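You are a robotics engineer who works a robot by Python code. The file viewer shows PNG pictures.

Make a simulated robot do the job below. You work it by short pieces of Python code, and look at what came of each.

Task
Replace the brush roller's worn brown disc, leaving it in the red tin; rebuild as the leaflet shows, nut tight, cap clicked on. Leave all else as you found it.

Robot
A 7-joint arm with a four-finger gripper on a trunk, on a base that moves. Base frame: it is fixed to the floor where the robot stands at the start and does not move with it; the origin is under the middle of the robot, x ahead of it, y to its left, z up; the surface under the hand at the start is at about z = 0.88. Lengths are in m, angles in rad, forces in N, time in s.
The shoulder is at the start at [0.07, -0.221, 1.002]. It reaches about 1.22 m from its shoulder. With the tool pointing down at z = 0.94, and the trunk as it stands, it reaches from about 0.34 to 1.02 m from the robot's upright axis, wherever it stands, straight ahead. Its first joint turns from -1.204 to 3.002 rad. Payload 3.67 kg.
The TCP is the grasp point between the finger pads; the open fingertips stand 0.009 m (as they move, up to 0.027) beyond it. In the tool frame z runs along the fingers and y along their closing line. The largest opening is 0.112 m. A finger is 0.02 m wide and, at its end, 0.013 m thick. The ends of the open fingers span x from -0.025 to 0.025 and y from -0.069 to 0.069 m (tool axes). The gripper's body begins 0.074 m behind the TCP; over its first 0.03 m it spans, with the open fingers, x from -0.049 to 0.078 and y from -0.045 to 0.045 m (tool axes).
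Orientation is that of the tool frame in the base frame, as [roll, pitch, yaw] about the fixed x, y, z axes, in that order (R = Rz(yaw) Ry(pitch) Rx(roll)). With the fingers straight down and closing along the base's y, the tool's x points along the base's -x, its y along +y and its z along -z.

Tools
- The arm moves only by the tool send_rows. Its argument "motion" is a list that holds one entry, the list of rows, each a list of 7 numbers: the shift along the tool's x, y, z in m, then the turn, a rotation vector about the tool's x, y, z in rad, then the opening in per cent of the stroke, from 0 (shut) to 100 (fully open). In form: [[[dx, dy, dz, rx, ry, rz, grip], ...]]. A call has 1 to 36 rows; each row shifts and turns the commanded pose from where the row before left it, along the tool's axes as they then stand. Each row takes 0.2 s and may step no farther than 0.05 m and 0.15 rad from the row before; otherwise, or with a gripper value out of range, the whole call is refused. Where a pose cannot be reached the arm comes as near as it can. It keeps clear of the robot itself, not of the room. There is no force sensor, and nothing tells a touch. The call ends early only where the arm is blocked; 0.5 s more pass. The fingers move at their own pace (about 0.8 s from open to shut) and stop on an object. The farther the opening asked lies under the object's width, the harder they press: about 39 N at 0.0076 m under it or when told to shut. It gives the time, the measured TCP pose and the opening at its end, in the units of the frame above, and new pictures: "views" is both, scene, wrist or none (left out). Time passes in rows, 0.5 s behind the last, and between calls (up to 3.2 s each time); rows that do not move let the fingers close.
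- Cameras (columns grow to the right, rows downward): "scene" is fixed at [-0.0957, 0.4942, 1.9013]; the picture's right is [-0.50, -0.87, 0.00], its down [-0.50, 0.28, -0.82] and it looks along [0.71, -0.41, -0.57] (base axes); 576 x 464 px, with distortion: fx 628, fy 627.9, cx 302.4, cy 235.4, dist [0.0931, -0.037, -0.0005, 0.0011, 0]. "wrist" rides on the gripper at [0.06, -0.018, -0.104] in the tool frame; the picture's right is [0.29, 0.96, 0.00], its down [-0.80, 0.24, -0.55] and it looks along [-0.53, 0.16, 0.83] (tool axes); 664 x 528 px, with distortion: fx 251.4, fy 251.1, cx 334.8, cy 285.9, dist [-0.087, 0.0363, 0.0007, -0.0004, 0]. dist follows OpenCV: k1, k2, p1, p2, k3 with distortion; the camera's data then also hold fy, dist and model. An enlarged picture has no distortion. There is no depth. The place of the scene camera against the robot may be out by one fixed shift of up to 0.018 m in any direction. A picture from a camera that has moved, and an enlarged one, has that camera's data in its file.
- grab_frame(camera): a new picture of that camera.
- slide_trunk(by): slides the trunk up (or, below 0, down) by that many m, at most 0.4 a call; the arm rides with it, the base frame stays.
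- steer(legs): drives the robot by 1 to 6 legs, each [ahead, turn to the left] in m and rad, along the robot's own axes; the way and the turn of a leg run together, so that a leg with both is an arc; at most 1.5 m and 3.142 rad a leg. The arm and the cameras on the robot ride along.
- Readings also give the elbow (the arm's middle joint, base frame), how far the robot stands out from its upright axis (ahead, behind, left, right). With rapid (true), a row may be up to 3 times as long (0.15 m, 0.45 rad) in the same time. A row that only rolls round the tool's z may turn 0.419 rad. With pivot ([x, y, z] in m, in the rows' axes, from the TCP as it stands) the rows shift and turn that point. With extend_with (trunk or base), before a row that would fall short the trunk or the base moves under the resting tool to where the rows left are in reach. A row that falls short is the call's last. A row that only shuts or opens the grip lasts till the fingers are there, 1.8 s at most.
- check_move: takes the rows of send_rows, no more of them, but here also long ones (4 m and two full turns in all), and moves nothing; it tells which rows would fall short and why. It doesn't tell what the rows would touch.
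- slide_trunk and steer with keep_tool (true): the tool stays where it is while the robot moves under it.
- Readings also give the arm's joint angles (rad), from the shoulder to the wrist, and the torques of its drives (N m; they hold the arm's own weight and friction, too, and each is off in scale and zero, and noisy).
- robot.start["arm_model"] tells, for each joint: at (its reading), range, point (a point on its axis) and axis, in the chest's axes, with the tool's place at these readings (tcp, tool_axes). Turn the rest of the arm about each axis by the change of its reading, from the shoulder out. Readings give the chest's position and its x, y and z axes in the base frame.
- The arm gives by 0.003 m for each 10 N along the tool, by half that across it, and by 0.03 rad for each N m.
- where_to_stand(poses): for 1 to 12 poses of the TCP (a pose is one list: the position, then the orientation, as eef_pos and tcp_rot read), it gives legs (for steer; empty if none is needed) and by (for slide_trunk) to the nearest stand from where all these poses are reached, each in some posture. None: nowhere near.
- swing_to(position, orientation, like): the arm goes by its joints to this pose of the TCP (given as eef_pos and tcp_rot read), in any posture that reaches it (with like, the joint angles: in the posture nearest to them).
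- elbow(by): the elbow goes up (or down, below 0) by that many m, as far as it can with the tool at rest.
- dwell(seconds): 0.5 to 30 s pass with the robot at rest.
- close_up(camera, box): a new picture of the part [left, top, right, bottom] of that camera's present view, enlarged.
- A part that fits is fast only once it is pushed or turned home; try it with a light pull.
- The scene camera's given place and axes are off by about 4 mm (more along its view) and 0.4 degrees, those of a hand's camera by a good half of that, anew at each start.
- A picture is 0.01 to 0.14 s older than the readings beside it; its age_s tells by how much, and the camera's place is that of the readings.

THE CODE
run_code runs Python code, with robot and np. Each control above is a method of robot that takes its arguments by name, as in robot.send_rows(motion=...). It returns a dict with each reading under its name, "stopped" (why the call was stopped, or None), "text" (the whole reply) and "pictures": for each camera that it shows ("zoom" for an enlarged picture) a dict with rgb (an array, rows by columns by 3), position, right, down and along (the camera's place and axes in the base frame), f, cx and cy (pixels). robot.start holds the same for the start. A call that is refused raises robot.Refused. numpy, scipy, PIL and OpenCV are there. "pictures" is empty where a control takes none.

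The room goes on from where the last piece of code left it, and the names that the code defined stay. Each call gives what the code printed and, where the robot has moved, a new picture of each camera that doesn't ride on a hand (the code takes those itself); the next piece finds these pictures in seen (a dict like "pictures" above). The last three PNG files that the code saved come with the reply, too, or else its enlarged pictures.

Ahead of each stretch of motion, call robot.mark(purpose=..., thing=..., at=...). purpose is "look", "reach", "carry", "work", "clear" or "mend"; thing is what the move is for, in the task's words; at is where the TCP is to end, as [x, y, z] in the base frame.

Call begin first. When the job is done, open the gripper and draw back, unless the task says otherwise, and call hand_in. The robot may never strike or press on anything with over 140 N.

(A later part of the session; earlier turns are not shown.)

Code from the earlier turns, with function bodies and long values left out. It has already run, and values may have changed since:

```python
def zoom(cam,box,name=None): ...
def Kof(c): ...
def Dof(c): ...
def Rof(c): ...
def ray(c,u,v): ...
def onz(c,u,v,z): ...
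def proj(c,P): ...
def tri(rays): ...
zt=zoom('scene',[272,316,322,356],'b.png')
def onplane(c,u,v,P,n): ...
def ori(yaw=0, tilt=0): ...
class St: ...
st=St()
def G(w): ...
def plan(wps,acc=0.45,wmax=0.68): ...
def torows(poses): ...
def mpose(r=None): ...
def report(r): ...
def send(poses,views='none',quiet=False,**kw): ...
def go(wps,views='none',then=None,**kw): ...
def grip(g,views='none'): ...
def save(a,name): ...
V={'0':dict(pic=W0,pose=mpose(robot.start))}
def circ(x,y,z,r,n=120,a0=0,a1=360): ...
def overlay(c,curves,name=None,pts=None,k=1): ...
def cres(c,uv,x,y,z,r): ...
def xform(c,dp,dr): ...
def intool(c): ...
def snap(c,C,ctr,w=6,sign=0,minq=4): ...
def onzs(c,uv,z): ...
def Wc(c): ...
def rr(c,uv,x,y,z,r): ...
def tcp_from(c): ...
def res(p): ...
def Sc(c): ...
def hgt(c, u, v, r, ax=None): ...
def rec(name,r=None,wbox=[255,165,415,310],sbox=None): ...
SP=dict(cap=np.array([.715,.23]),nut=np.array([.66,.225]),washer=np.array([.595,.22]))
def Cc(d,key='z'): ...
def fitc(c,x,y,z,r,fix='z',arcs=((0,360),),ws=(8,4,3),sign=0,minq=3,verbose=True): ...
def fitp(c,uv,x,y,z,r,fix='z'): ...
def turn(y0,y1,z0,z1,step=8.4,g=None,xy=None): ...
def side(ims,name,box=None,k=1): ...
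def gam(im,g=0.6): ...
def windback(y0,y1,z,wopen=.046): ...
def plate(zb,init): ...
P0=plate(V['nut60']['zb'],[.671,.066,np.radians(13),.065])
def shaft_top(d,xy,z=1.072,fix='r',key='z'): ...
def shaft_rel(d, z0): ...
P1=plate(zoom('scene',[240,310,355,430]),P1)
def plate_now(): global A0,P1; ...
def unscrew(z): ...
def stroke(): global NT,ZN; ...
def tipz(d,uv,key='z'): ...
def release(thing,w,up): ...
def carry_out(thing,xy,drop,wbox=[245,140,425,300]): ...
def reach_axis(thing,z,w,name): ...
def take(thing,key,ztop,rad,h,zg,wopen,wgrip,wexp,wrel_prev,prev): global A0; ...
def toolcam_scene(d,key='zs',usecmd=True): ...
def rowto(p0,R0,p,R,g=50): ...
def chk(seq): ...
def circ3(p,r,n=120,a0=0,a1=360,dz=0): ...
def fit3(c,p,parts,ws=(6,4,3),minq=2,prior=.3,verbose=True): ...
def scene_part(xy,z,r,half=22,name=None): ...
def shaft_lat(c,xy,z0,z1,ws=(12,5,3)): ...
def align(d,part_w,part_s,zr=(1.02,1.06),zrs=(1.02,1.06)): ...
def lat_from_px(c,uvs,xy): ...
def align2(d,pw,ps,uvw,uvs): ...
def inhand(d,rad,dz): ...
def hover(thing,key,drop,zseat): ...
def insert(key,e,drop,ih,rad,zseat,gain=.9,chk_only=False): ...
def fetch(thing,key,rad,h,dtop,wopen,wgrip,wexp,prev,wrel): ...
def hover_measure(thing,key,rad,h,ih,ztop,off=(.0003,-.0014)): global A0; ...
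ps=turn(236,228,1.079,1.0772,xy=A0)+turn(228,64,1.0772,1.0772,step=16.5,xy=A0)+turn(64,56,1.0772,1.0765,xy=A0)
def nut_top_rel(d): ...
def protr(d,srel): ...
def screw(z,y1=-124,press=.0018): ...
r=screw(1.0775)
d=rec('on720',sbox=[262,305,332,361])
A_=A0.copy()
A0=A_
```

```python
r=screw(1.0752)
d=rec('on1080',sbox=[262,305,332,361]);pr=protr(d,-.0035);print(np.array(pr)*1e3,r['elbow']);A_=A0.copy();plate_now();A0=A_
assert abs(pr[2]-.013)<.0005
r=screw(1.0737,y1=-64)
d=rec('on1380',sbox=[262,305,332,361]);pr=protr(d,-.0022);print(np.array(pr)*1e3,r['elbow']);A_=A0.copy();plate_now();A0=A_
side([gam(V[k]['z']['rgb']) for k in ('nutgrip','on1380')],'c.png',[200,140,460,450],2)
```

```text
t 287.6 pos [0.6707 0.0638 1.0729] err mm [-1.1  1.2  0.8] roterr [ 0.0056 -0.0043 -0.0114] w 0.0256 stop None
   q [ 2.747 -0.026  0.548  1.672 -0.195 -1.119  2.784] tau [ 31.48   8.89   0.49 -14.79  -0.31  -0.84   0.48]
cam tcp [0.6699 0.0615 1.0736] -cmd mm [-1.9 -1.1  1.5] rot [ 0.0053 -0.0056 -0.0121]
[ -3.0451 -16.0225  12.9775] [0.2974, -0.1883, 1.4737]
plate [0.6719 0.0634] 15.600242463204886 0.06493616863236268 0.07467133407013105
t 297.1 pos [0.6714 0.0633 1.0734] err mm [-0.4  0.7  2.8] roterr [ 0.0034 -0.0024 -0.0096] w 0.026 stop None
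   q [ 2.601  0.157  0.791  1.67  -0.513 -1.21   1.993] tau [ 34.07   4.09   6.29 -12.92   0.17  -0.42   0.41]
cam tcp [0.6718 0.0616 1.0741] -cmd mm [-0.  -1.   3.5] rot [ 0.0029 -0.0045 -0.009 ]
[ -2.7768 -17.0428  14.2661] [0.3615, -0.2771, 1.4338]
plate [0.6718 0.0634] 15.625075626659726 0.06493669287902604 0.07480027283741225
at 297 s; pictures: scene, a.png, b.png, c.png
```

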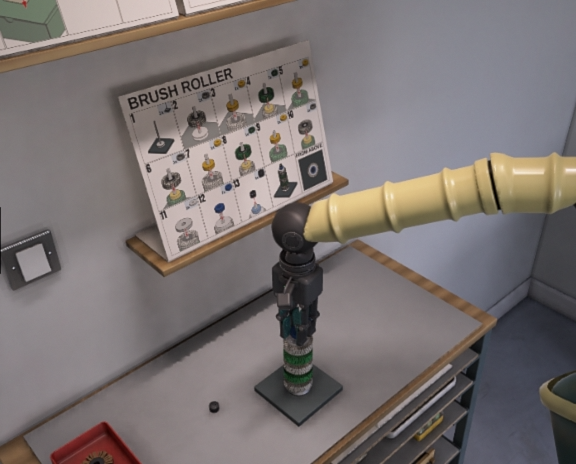

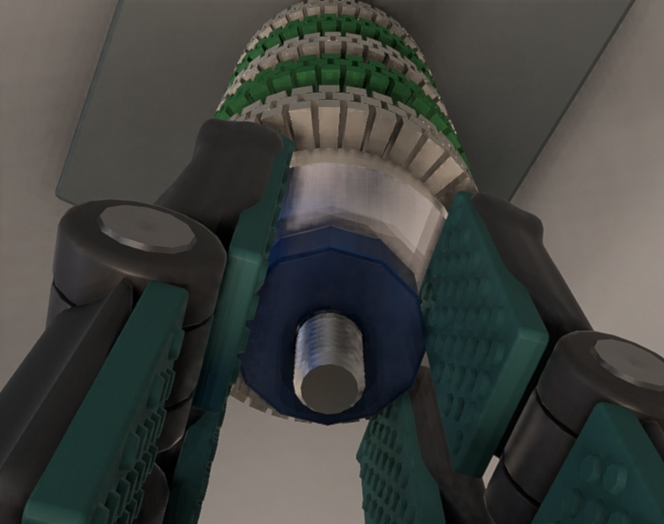

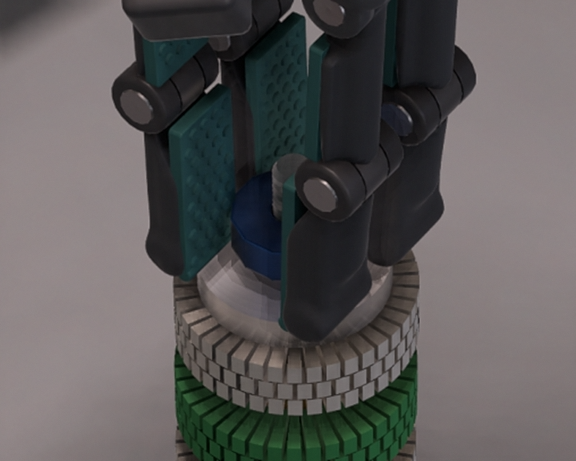

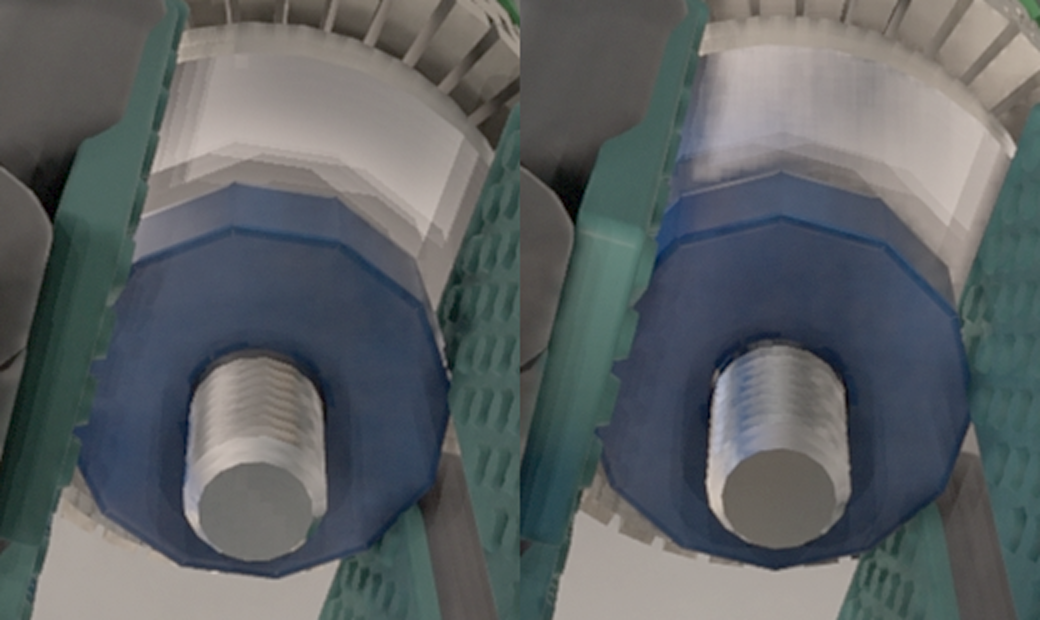

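```python
def tight_check(name):
    global A0
    d=rec(name,sbox=[262,305,332,361]);pr=protr(d,-.0022);print('protrusion',np.array(pr)*1e3);A_=A0.copy();plate_now();A0=A_;return d
r=send(turn(-64,-72,st.p[2],1.0685,xy=A0)+turn(-72,-128,1.0685,1.0683,step=8,xy=A0),views='wrist')
d=tight_check('on1444')
side([gam(V[k]['z']['rgb']) for k in ('on1380','on1444')],'c.png',[200,140,460,450],2)
```

```text
t 299.0 pos [0.6709 0.0634 1.0731] err mm [-0.9  0.8  4.8] roterr [-0.0003 -0.0069  0.0004] w 0.026 stop None
   q [ 2.745 -0.026  0.553  1.672 -0.206 -1.119  2.85 ] tau [ 28.66   8.03   0.9  -12.2    0.22  -0.73   0.6 ]
cam tcp [0.6699 0.0623 1.0729] -cmd mm [-1.9 -0.3  4.6] rot [ 0.0003 -0.0062 -0.0014]
protrusion [ -2.5158 -17.1185  14.6027]
plate [0.6718 0.0634] 15.60010612995021 0.06495441750737486 0.08488935740984943
at 299 s; pictures: scene, a.png, b.png, c.png
```

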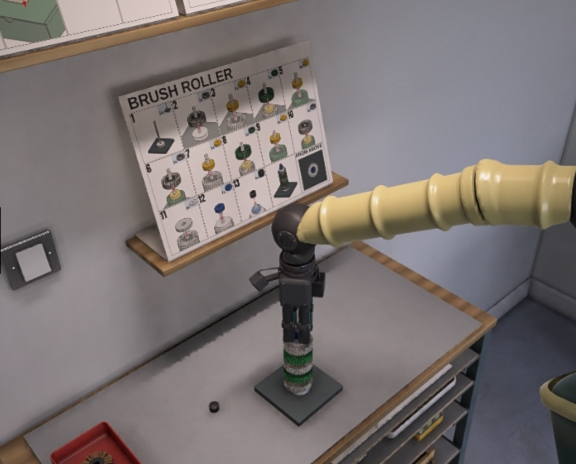

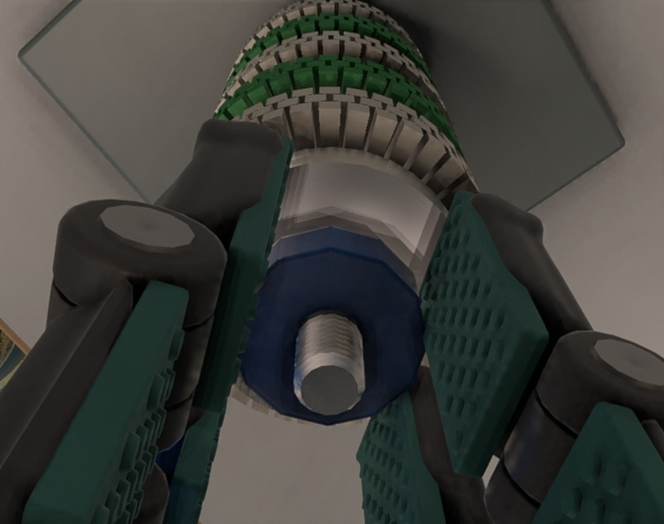

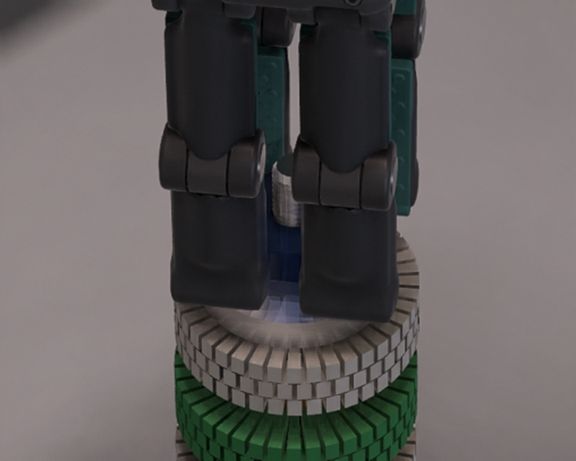

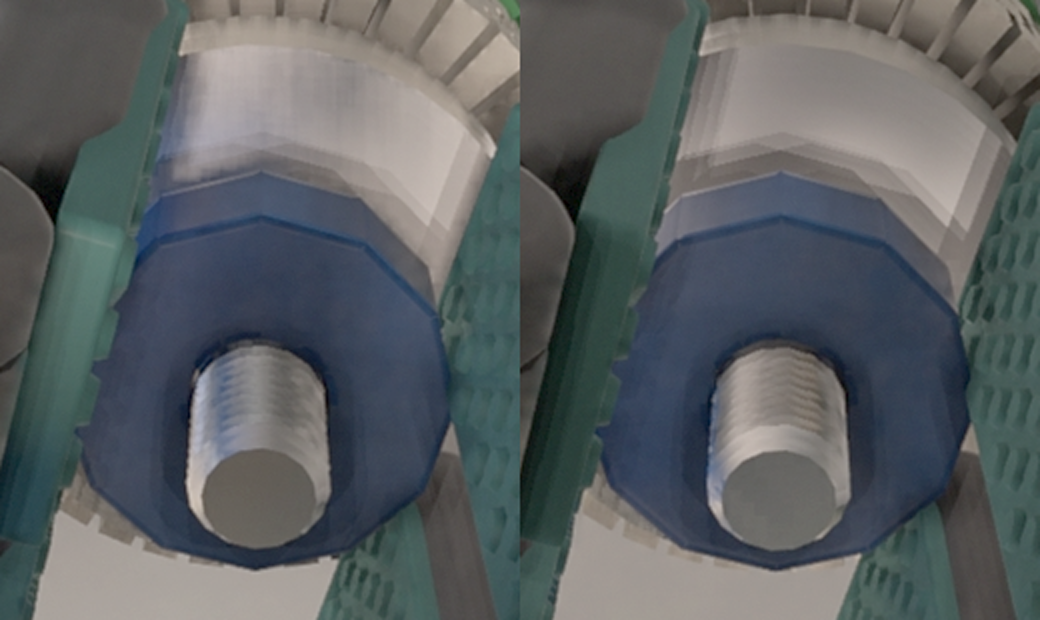

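```python
A0=np.array([.6720,.0626])
ps=[(np.array([*A0,p[2]]),R,g) for p,R,g in windback(-128,-8,1.0728)];send(ps+[(ps[-1][0],ps[-1][1],0.)],views='wrist')
d=tight_check('t0')
r=send([(np.array([*A0,1.0665]),st.R,0.)]+turn(-8,-23,1.0665,1.0665,step=3,xy=A0),views='wrist')
d=tight_check('t1')
side([gam(V[k]['z']['rgb']) for k in ('t0','t1')],'c.png',[200,140,460,450],2)
```

```text
t 302.0 pos [0.6705 0.0639 1.0727] err mm [-1.5  1.3 -0.1] roterr [ 0.0012 -0.0032 -0.002 ] w 0.0267 stop None
   q [ 2.456  0.271  1.002  1.672 -0.728 -1.325  1.176] tau [ 39.2    2.95   9.32 -13.44  -0.34  -0.61   0.42]
cam tcp [0.6715 0.0637 1.0734] -cmd mm [-0.5  1.1  0.6] rot [ 0.003  -0.0022 -0.0013]
protrusion [ -1.2614 -15.2253  13.9639]
plate [0.6717 0.0634] 15.62144682300548 0.06494354661832914 0.08700996745648892
t 303.6 pos [0.6704 0.0641 1.0726] err mm [-1.6  1.5  6.1] roterr [ 0.0014 -0.006   0.0098] w 0.0267 stop None
   q [ 2.492  0.244  0.949  1.672 -0.682 -1.292  1.389] tau [30.23 -0.72  3.85 -9.07 -0.29 -0.62  0.78]
cam tcp [0.6709 0.0642 1.0737] -cmd mm [-1.1  1.6  7.2] rot [ 0.0041 -0.0059  0.0091]
protrusion [ -1.1272 -15.1359  14.0086]
plate [0.6718 0.0634] 15.60618862116604 0.06494593605916442 0.08192587766212012
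at 304 s; pictures: scene, a.png, b.png, c.png
```

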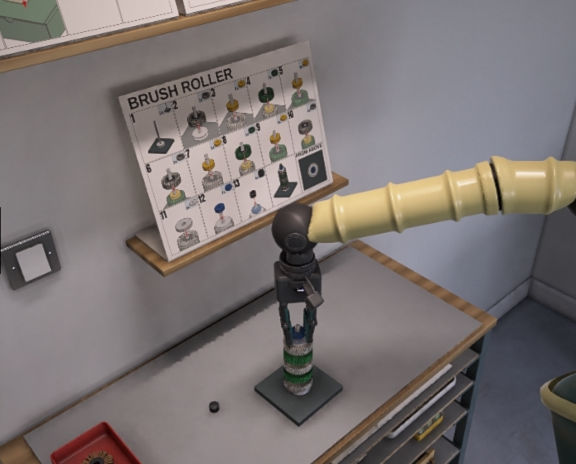

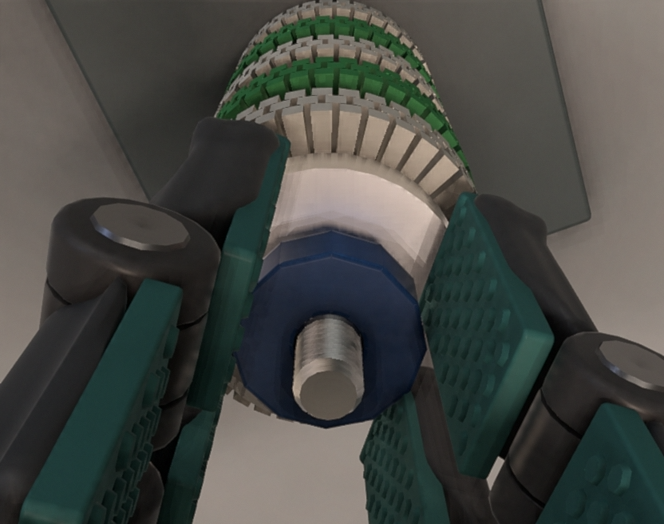

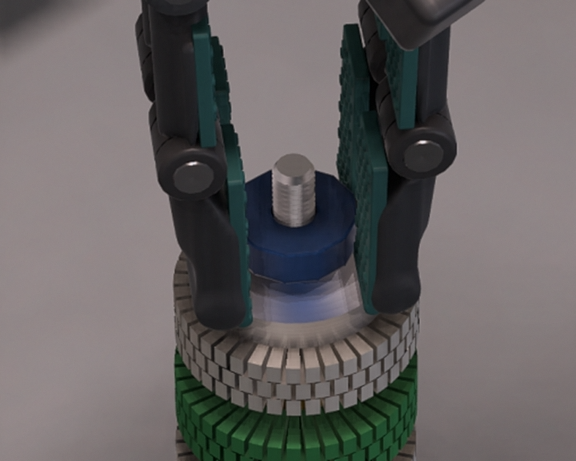

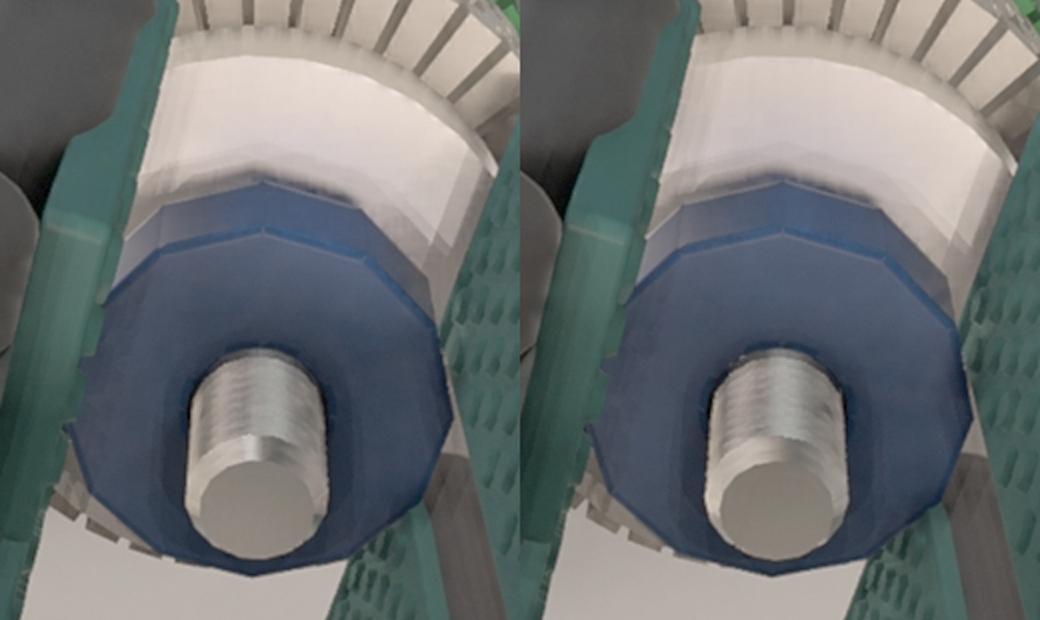

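```python
r=send(turn(-23,-38,1.0665,1.0660,step=3,xy=A0),views='wrist')
d=tight_check('t2')
side([gam(V[k]['z']['rgb']) for k in ('t1','t2')],'c.png',[200,140,460,450],2)
```

```text
t 304.9 pos [0.6705 0.0641 1.0726] err mm [-1.5  1.5  6.6] roterr [ 0.0004 -0.0054  0.0246] w 0.0267 stop None
   q [ 2.527  0.218  0.899  1.672 -0.634 -1.264  1.599] tau [29.3   2.92  4.32 -8.98  0.3  -0.36  1.05]
cam tcp [0.6713 0.0625 1.0738] -cmd mm [-0.7 -0.1  7.8] rot [ 0.0027 -0.0056  0.027 ]
protrusion [ -1.2744 -15.4314  14.1569]
plate [0.6717 0.0634] 15.610115091534738 0.06493108561505803 0.09354651334197994
at 305 s; pictures: scene, a.png, b.png, c.png
```

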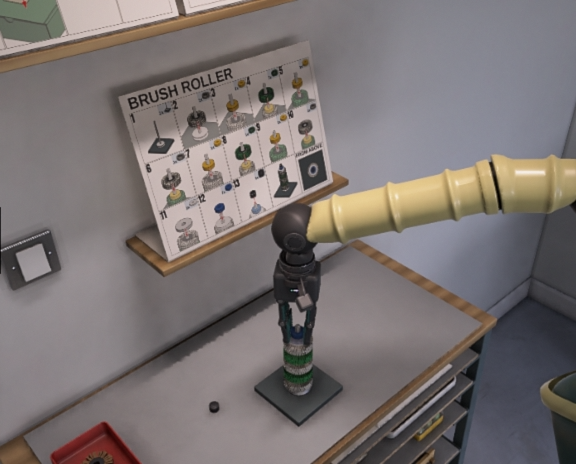

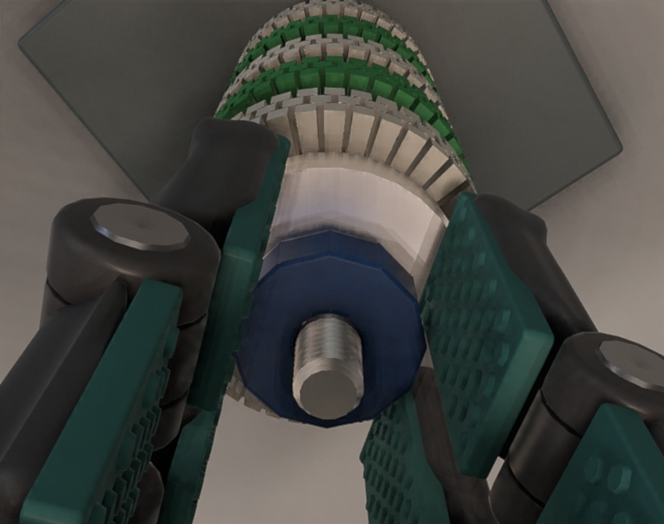

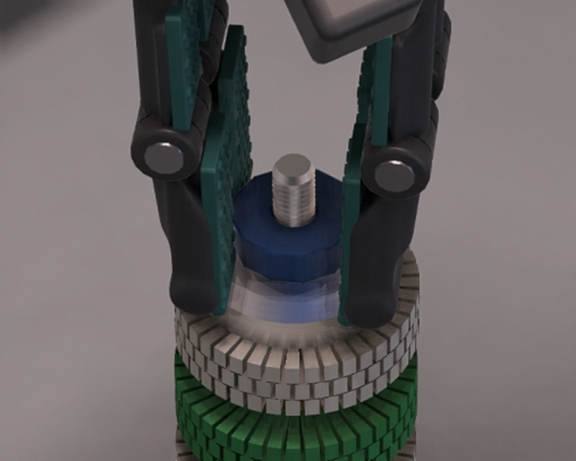

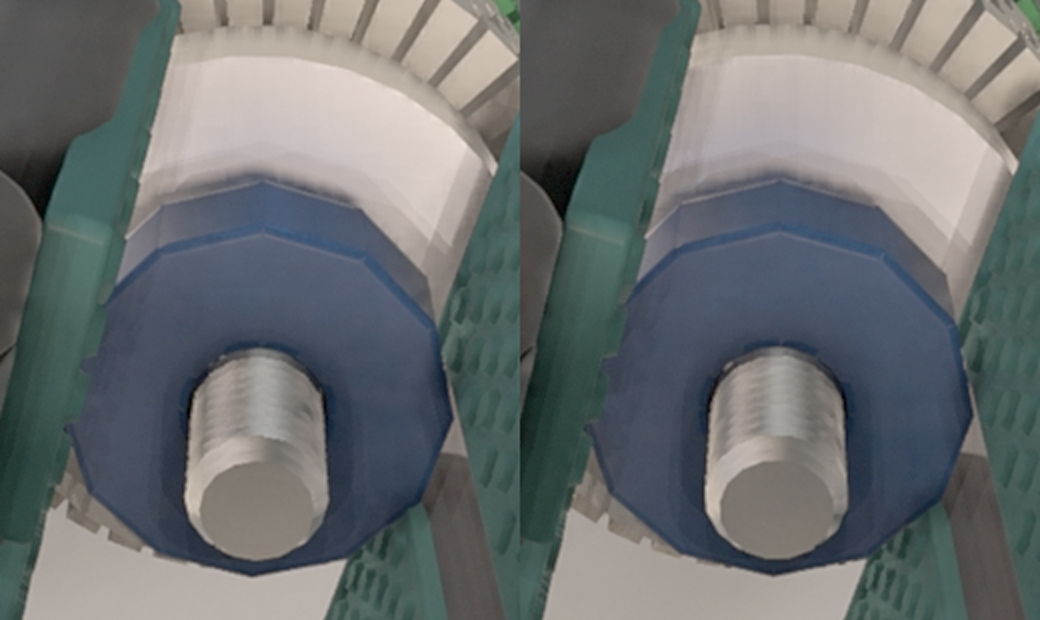

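```python
r=send(turn(-38,-47,1.066,1.066,step=3,xy=A0),views='wrist')
d=tight_check('t3')
side([gam(V[k]['z']['rgb']) for k in ('t2','t3')],'c.png',[200,140,460,450],2)
```

```text
t 305.7 pos [0.6708 0.0641 1.0725] err mm [-1.2  1.5  6.5] roterr [ 0.0004 -0.0033  0.0287] w 0.0267 stop None
   q [ 2.553  0.197  0.86   1.67  -0.592 -1.244  1.719] tau [28.3   2.24  3.21 -9.35  0.23 -0.27  1.24]
cam tcp [0.6715 0.0623 1.0729] -cmd mm [-0.5 -0.3  6.9] rot [ 0.0034 -0.0039  0.0282]
protrusion [ -1.5601 -15.5173  13.9572]
plate [0.6717 0.0634] 15.588004530349998 0.06493460801870353 0.0819503094653673
at 306 s; pictures: scene, a.png, b.png, c.png
```

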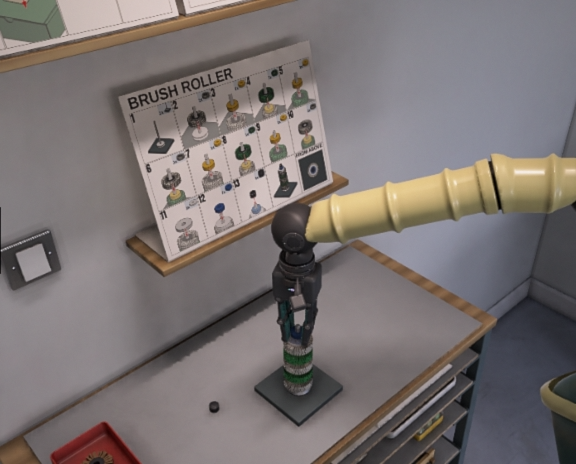

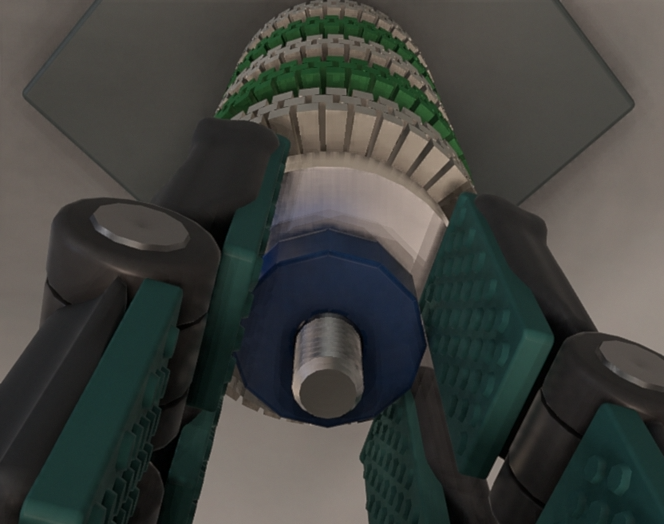

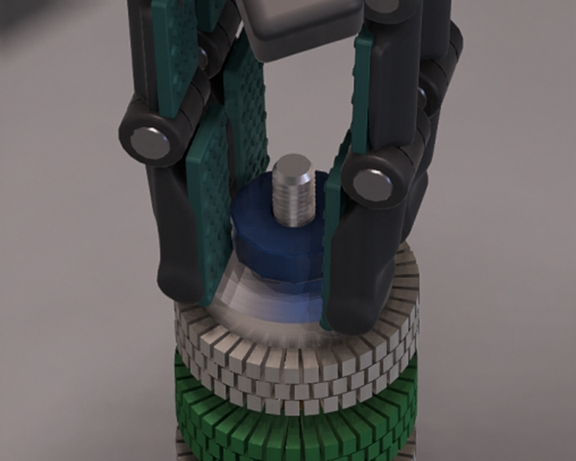

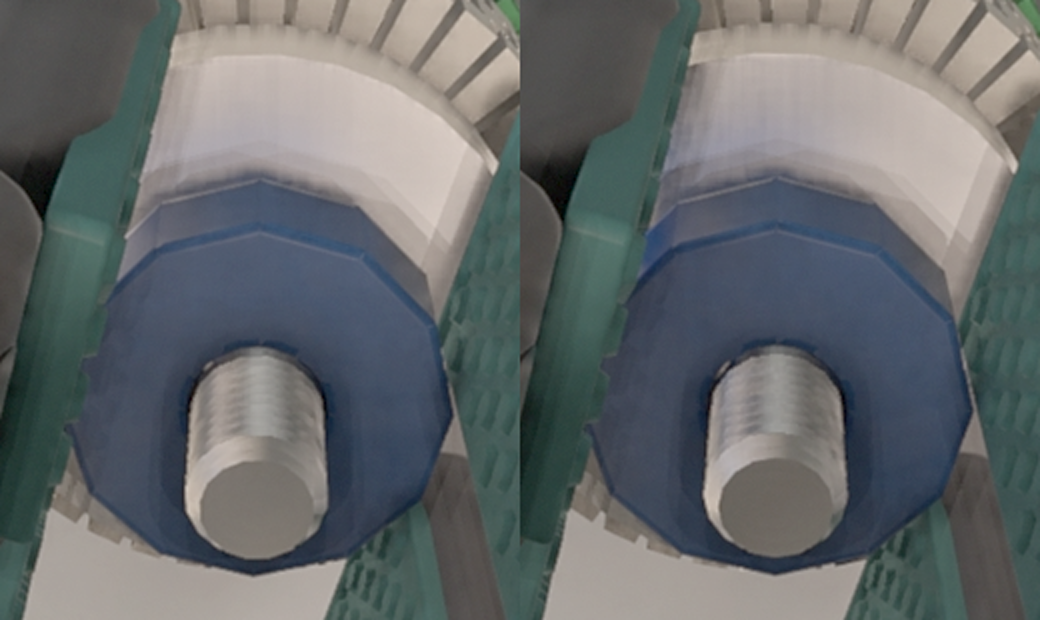

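```python
r=send([(np.array([*A0,1.0722]),st.R,0.)]+turn(-47,-53,1.0722,1.0722,step=3,xy=A0),views='wrist')
d=tight_check('t4')
side([gam(V[k]['z']['rgb']) for k in ('t3','t4')],'c.png',[200,140,460,450],2)
```

```text
t 306.5 pos [0.6708 0.0641 1.0725] err mm [-1.2  1.5  0.3] roterr [ 0.0002 -0.0019  0.0334] w 0.0267 stop None
   q [ 2.564  0.188  0.845  1.67  -0.574 -1.237  1.806] tau [ 36.05   5.89   6.29 -14.58   0.03   0.07   1.46]
cam tcp [0.6706 0.0615 1.0728] -cmd mm [-1.4 -1.1  0.6] rot [ 0.0037 -0.0022  0.0329]
protrusion [ -1.6208 -15.7294  14.1086]
plate [0.6718 0.0634] 15.564093766617104 0.06493816949017087 0.07254357779114956
at 306 s; pictures: scene, a.png, b.png, c.png
```

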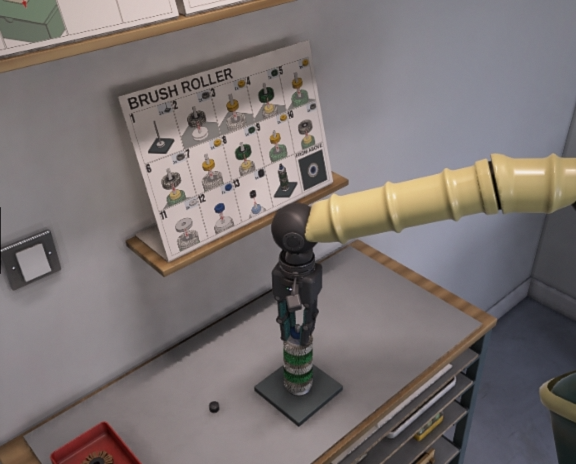

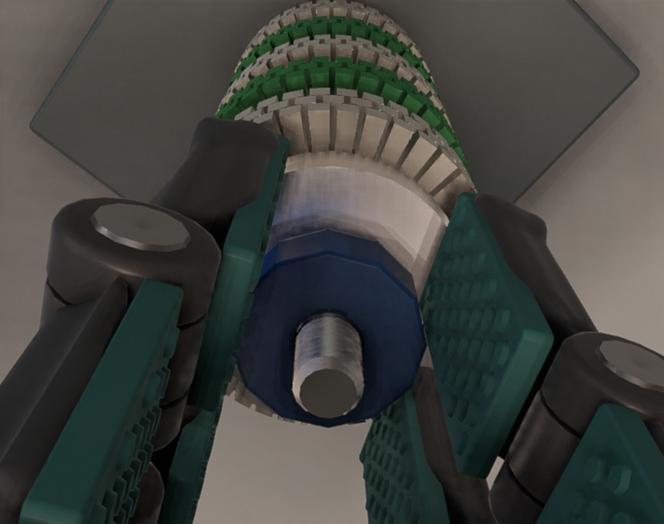

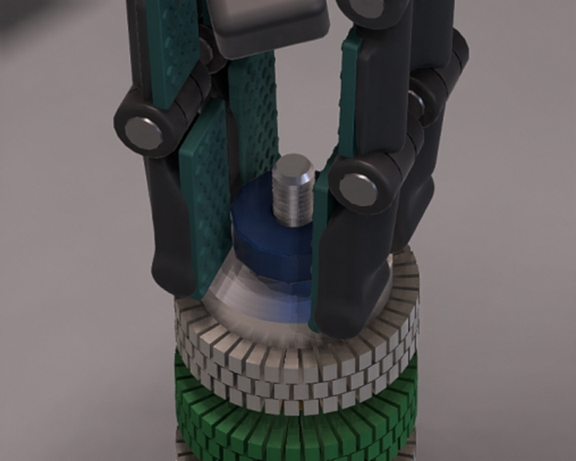

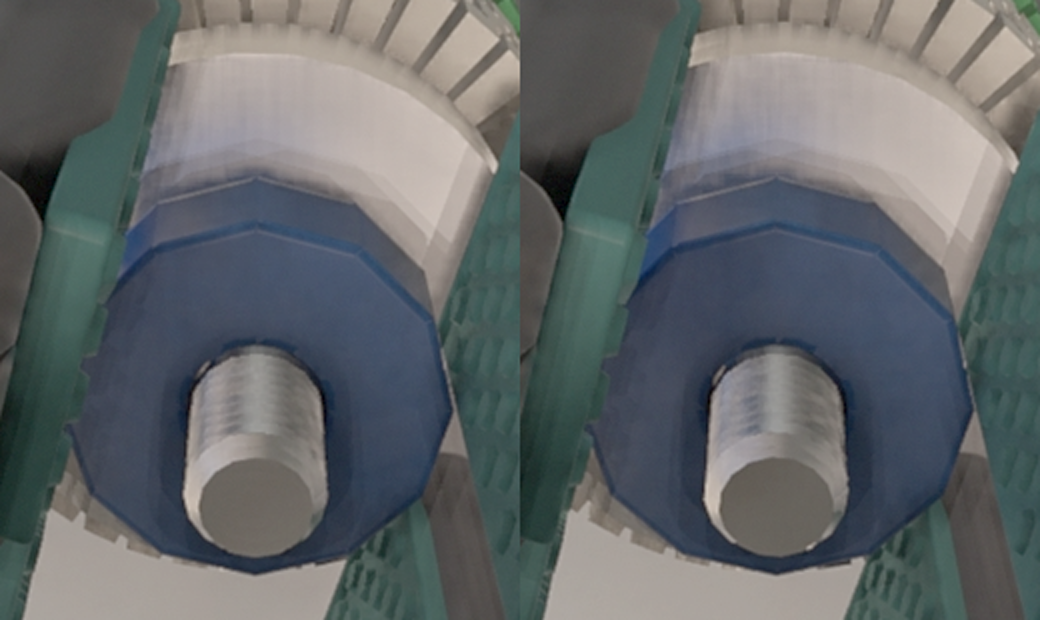

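```python
p=st.p.copy();robot.mark(purpose='clear',thing='nut',at=[p[0],p[1],1.12])
send([(p,ori(-52),G(.046))],quiet=True)
x,y=SP['cap'];zg=0.9175
robot.mark(purpose='reach',thing='cap',at=[x,y,zg])
r=go([dict(p=[p[0],p[1],1.10],v=.12),dict(p=[p[0],p[1],1.122],r=.02),dict(p=[x,y,1.122],R=ori(-35),r=.055,g=G(.040),gat=.4),dict(p=[x,y,zg+.02],R=ori(-29),v=.2)],views='wrist')
d=rec('cappre2',wbox=[285,180,385,280]);print(r['elbow']);c=Cc(d)
zfin=zoom('scene',[272,316,322,356]);side([gam(zt['rgb']),gam(zfin['rgb'])],'c.png')
print(V['capoff']['cmd'][0]);cc=Cc(V['capoff'])
capin=fitp(cc,[(276,340),(300,392),(335,403),(375,388),(392,345),(372,298),(330,283)],*V['capoff']['cmd'][0][:2],1.118-.015,.010,'r');print((capin[:3]-V['capoff']['cmd'][0])*1e3)
```

```text
t 310.2 pos [0.714  0.2312 0.9375] err mm [-0.7 -1.   0. ] roterr [ 0.0009 -0.0017 -0.0084] w 0.0397 stop None
   q [ 2.293 -0.082  0.918  1.433 -0.661 -1.154  1.569] tau [ 44.02  11.78   9.11 -13.63  -0.23  -0.33   0.54]
cam tcp [0.7134 0.2312 0.9388] -cmd mm [-1.3 -1.   1.3] rot [ 0.0054 -0.0001 -0.0095]
[0.4731, -0.1502, 1.3293]
[0.6706 0.0672 1.118 ]
fitp [ 673.28   68.79 1096.72   10.  ] [-0.84  0.08  0.5   0.12 -0.88  0.07  0.72]
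[  2.6818   1.5889 -21.2797]
at 310 s; pictures: scene, a.png, b.png, c.png
```

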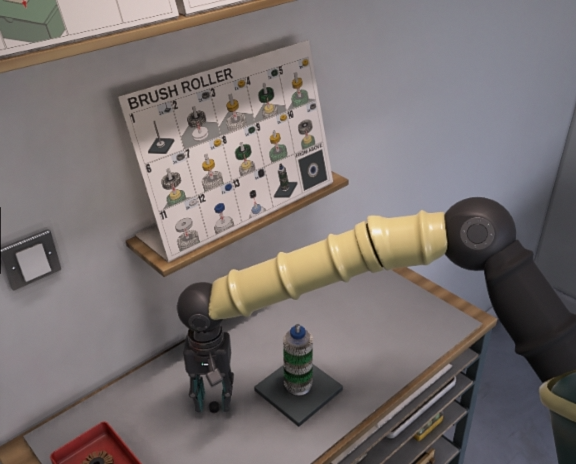

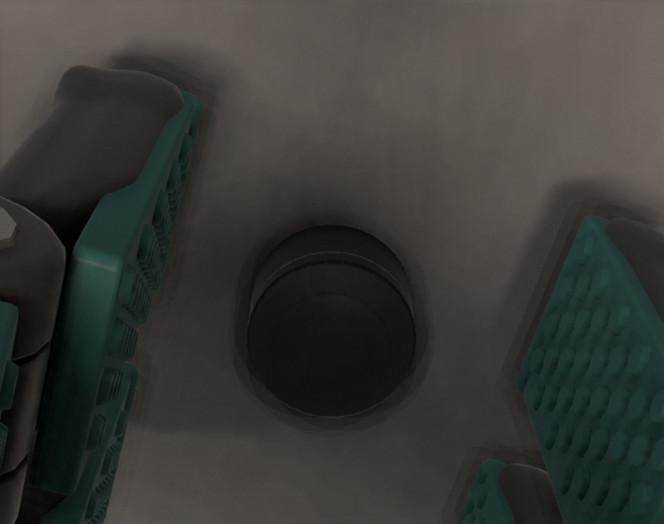

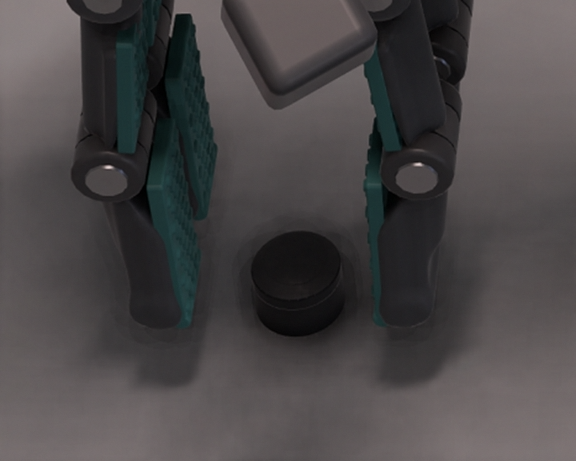

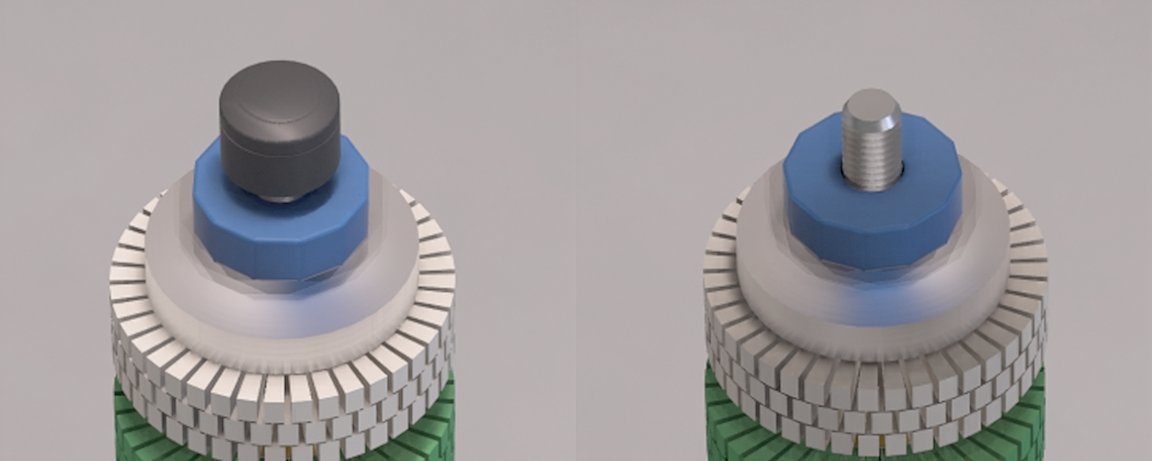

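```python
b=fitp(c,[(248,340),(272,392),(332,416),(392,392),(415,340),(388,283),(330,262),(274,284)],x,y,.9025,.010,'z')
b2=fitp(c,[(248,340),(272,392),(332,416),(392,392),(415,340),(388,283),(330,262),(274,284)],x,y,.9025,.010,'r')
assert np.linalg.norm(b[:2]-[x,y])<.004
r=go([dict(p=[b[0],b[1],0.9175],v=.06)],then=0.,views='wrist')
d=rec('capgrip2');assert abs(r['grip_width']-.0174)<.0015
side([gam(V[k]['z']['rgb']) for k in ('capgrip','capgrip2')],'c.png',[200,140,460,450],2)
plate_now();A0=P1[:2]+[.0002,-.0004];p=st.p.copy()
robot.mark(purpose='carry',thing='cap',at=[*A0,1.090])
r=go([dict(p=p+[0,0,.025],v=.1),dict(p=[p[0],p[1],1.126],r=.055),dict(p=[*A0,1.126],r=.017),dict(p=[*A0,1.105],v=.06)],views='wrist')
d=rec('caphover',wbox=[285,185,385,295],sbox=[275,305,321,345])
```

```text
fitp [714.83 232.45 902.5    9.62] [ 0.05 -0.04  0.01 -0.01  0.02 -0.03  0.03 -0.04]
fitp [717.2  231.89 897.12  10.  ] [ 0.06 -0.04  0.02 -0.01  0.02 -0.03  0.03 -0.04]
t 311.6 pos [0.7141 0.2313 0.9176] err mm [-0.7 -1.1  0.1] roterr [0.0032 0.0005 0.0006] w 0.0163 stop None
   q [ 2.279 -0.091  0.904  1.445 -0.668 -1.124  1.566] tau [ 43.74  11.72   8.96 -13.3   -0.28  -0.32   0.35]
cam tcp [0.7144 0.2306 0.9184] -cmd mm [-0.5 -1.8  0.9] rot [ 0.0026 -0.001   0.0002]
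plate [0.6718 0.0634] 15.475183380644484 0.0649049772898788 0.07695663431353528
t 314.7 pos [0.6701 0.0627 1.1049] err mm [-1.9 -0.3 -0.1] roterr [0.0032 0.0005 0.0006] w 0.0163 stop None
   q [ 2.525  0.236  0.946  1.63  -0.637 -1.339  1.473] tau [ 37.33   2.93   9.22 -14.43  -0.38  -0.07   0.36]
cam tcp [0.6715 0.0615 1.1058] -cmd mm [-0.5 -1.5  0.8] rot [ 0.0051  0.0003 -0.001 ]
at 315 s; pictures: scene, c.png, a.png, b.png
```

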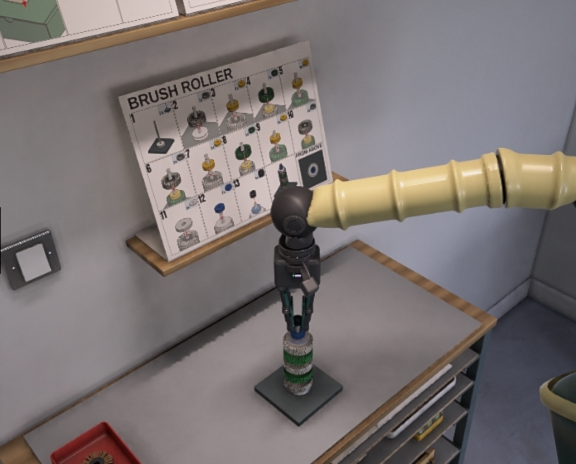

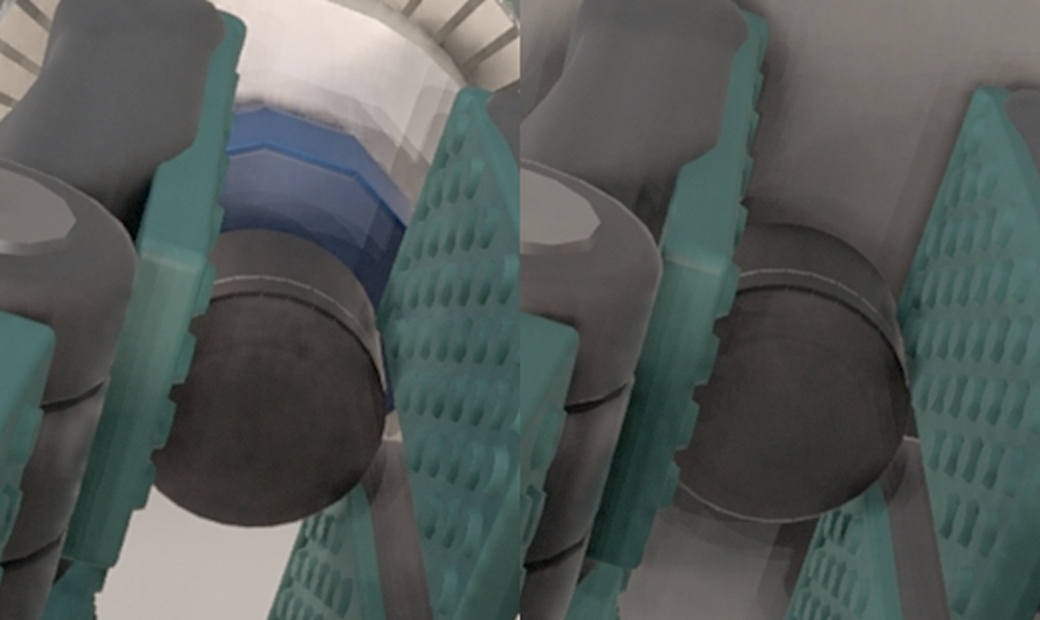

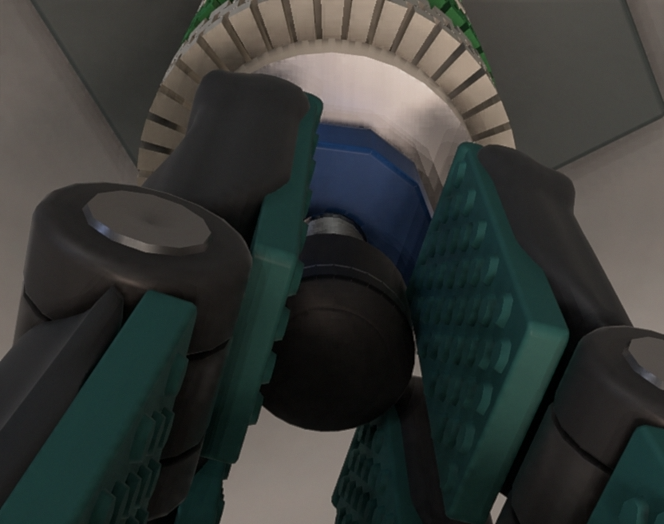

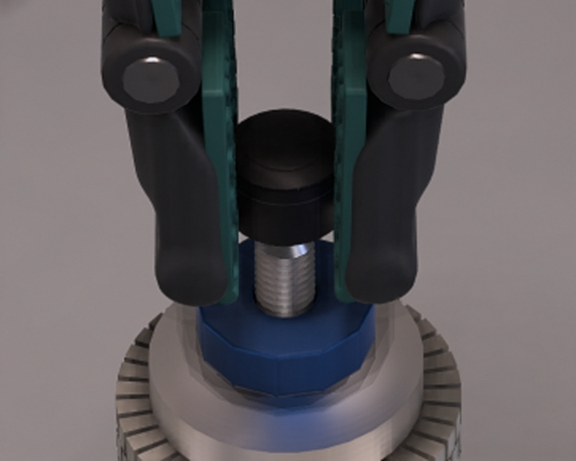

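```python
cz=Sc(zt);c=Cc(d);cs=Sc(d['zs']);p=st.p
# calibrate the cap's outline on the first picture, where it sat on the axis
t0_=fitc(cz,*P0[:2],1.0742,.0098,fix='zr',arcs=((-80,20),),ws=(10,5,3));b0_=fitc(cz,*P0[:2],1.0615,.010,fix='zr',arcs=((110,195),),ws=(10,5,3))
print('orig',(t0_[:2]-P0[:2])*1e3,(b0_[:2]-P0[:2])*1e3)
dz=p[2]-1.0895-.0007
t1_=fitc(cs,*P1[:2],1.0742+dz,.0098,fix='zr',arcs=((-80,20),),ws=(14,5,3));b1_=fitc(cs,*P1[:2],1.0615+dz,.010,fix='zr',arcs=((110,195),),ws=(14,5,3))
v=P1[:2]-cs['position'][:2];v/=np.linalg.norm(v);l=np.array([v[1],-v[0]])
for a_,b_ in ((t1_,t0_),(b1_,b0_)):
    e_=(a_[:2]-P1[:2])-(b_[:2]-P0[:2]);print('scene depth %.2f right %.2f'%(e_@v*1e3,e_@l*1e3))
# wrist: nut's hole and washer against the tool's axis
h=fitc(c,p[0],p[1],1.0568,.0054,fix='zr',arcs=((120,215),),ws=(12,5,3),minq=1.5);w_=fitc(c,p[0],p[1],1.043,.023,fix='zr',arcs=((100,175),),ws=(12,5,3))
ct=fitc(c,p[0],p[1],p[2]-.0168,.010,fix='zr',arcs=((-50,20),(70,190)),ws=(12,5,3),minq=1.)
for nm,a_ in (('hole',h),('washer',w_),('cap',ct)): print(nm,'depth %.2f right %.2f'%((a_[:2]-p[:2])@v*1e3,(a_[:2]-p[:2])@l*1e3))
overlay(dict(c,rgb=gam(c['rgb'])),[circ(*h),circ(*w_),circ(*ct)],'a.png',k=1.5);overlay(dict(cs,rgb=gam(cs['rgb'])),[circ(*t1_),circ(*b1_),circ(*P1[:2],1.057,.005)],'b.png',k=1.5);
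```

```text
fit [ 671.54   66.25 1074.2     9.8 ] n 33 med 0.02
fit [ 671.71   69.5  1061.5    10.  ] n 22 med 0.14
orig [ 0.7417 -0.6217] [0.9138 2.6227]
fit [ 672.32   62.43 1089.      9.8 ] n 33 med 0.03
fit [ 673.04   62.07 1076.3    10.  ] n 28 med 0.05
scene depth -0.01 right 0.38
scene depth 2.20 right 3.28
fit [ 673.07   62.4  1056.8     5.4 ] n 29 med 0.03
fit [ 672.72   62.44 1043.     23.  ] n 24 med 0.04
fit [ 672.2    62.77 1088.2    10.  ] n 62 med 0.05
hole depth 1.24 right -0.02
washer depth 0.92 right 0.11
cap depth 0.30 right 0.08
at 315 s; pictures: a.png, b.png
```

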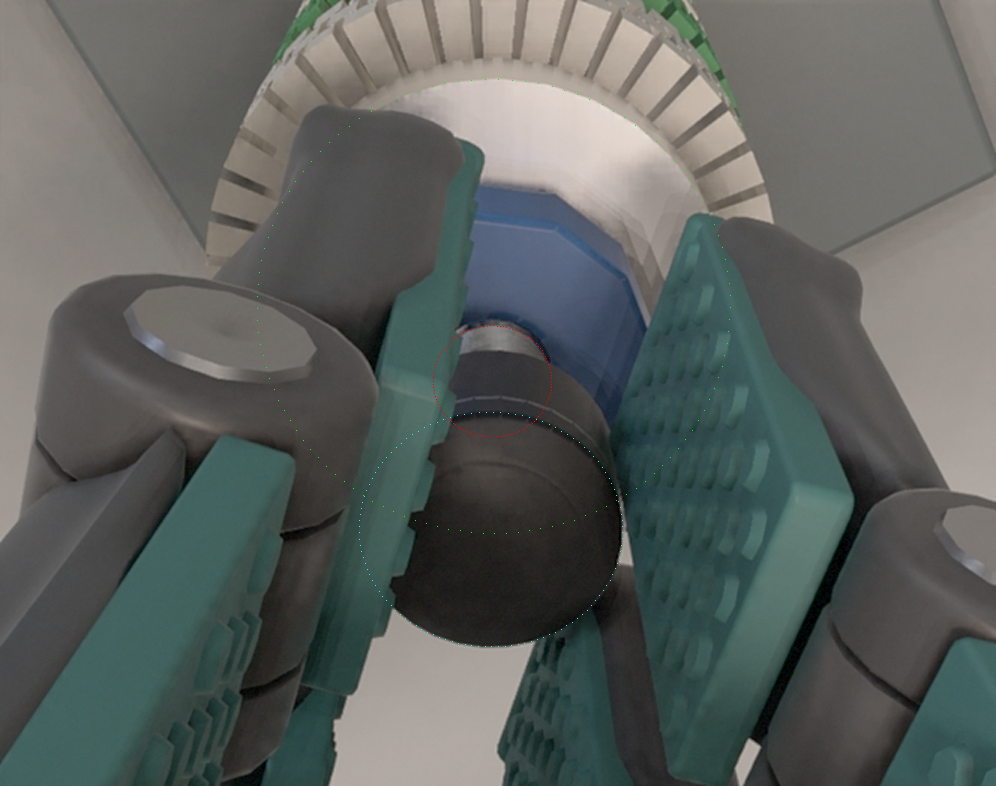

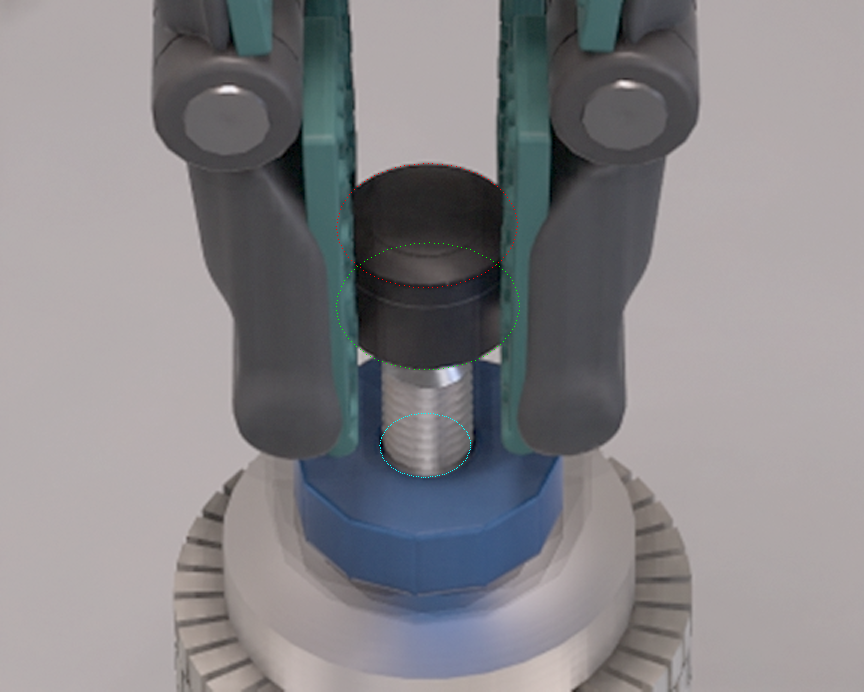

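```python
A0=st.p[:2]+[.0005,0]
r=go([dict(p=[*A0,1.102],v=.02),dict(p=[*A0,1.0945],v=.02)],views='wrist')
d=rec('capin',wbox=[285,185,385,295],sbox=[275,305,321,345])
cs=Sc(d['zs']);dz=st.p[2]-1.0895-.0007
t2_=fitc(cs,*P1[:2],1.0742+dz,.0098,fix='zr',arcs=((-80,20),),ws=(24,8,3));e_=(t2_[:2]-P1[:2])-(t0_[:2]-P0[:2]);print('scene depth %.2f right %.2f'%(e_@v*1e3,e_@l*1e3))
```

```text
t 315.7 pos [0.6714 0.0644 1.0951] err mm [-1.1  1.4  0.6] roterr [0.0032 0.0005 0.0006] w 0.0163 stop None
   q [ 2.522  0.234  0.939  1.642 -0.641 -1.319  1.475] tau [ 36.02   3.06   8.22 -13.44  -0.17  -0.32   0.4 ]
cam tcp [0.6727 0.0635 1.096 ] -cmd mm [0.3 0.6 1.5] rot [ 0.0049 -0.0008 -0.0001]
fit [ 672.85   62.71 1078.5     9.8 ] n 33 med 0.03
scene depth 0.32 right -0.12
at 316 s; pictures: scene, a.png, b.png
```

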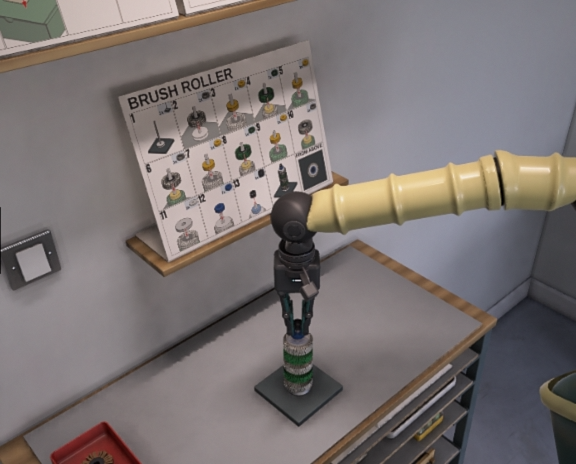

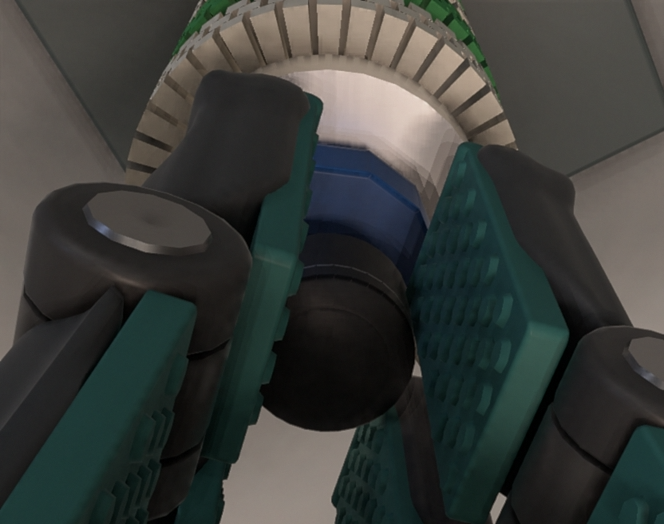

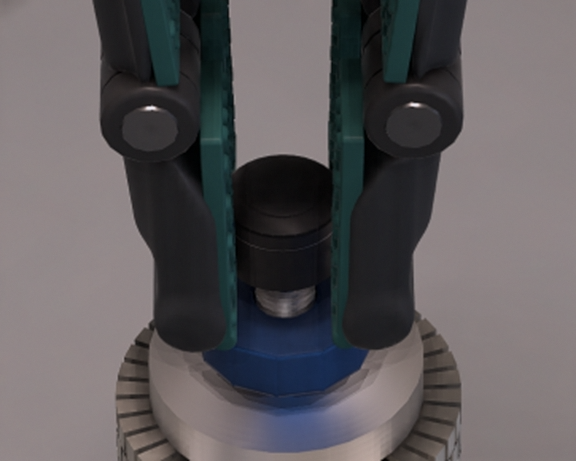

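```python
robot.mark(purpose='work',thing='cap',at=[*A0,1.090])
def cap_height(d):
    cs=Sc(d['zs']);ax=P1[:2]+(t0_[:2]-P0[:2]);best=None
    for z_ in (1.0742,1.076,1.078):
        a=fitc(cs,*ax,z_,.0098,fix='zr',arcs=((-80,20),),ws=(8,4,3),verbose=False)
        o=cs['position'];dd=a[:3]-o;t_=((ax-o[:2])@dd[:2])/(dd[:2]@dd[:2]);print('   cap top',(o+t_*dd)[2])
r=go([dict(p=[*A0,1.0825],v=.015)],views='wrist')
d=rec('cappress',wbox=[285,185,385,295],sbox=[275,305,321,345]);cap_height(d)
```

```text
t 316.8 pos [0.6708 0.0635 1.0895] err mm [-1.7  0.5  7. ] roterr [ 0.0012 -0.0052 -0.0004] w 0.0163 stop None
   q [ 2.522  0.23   0.932  1.649 -0.644 -1.306  1.478] tau [28.24 -2.83  6.94 -6.    1.18  0.09  0.37]
cam tcp [0.6717 0.0637 1.0903] -cmd mm [-0.8  0.7  7.8] rot [ 0.0035 -0.0054 -0.0018]
   cap top 1.074189750500544
   cap top 1.0741667064317493
   cap top 1.0803301716894138
at 317 s; pictures: scene, a.png, b.png
```

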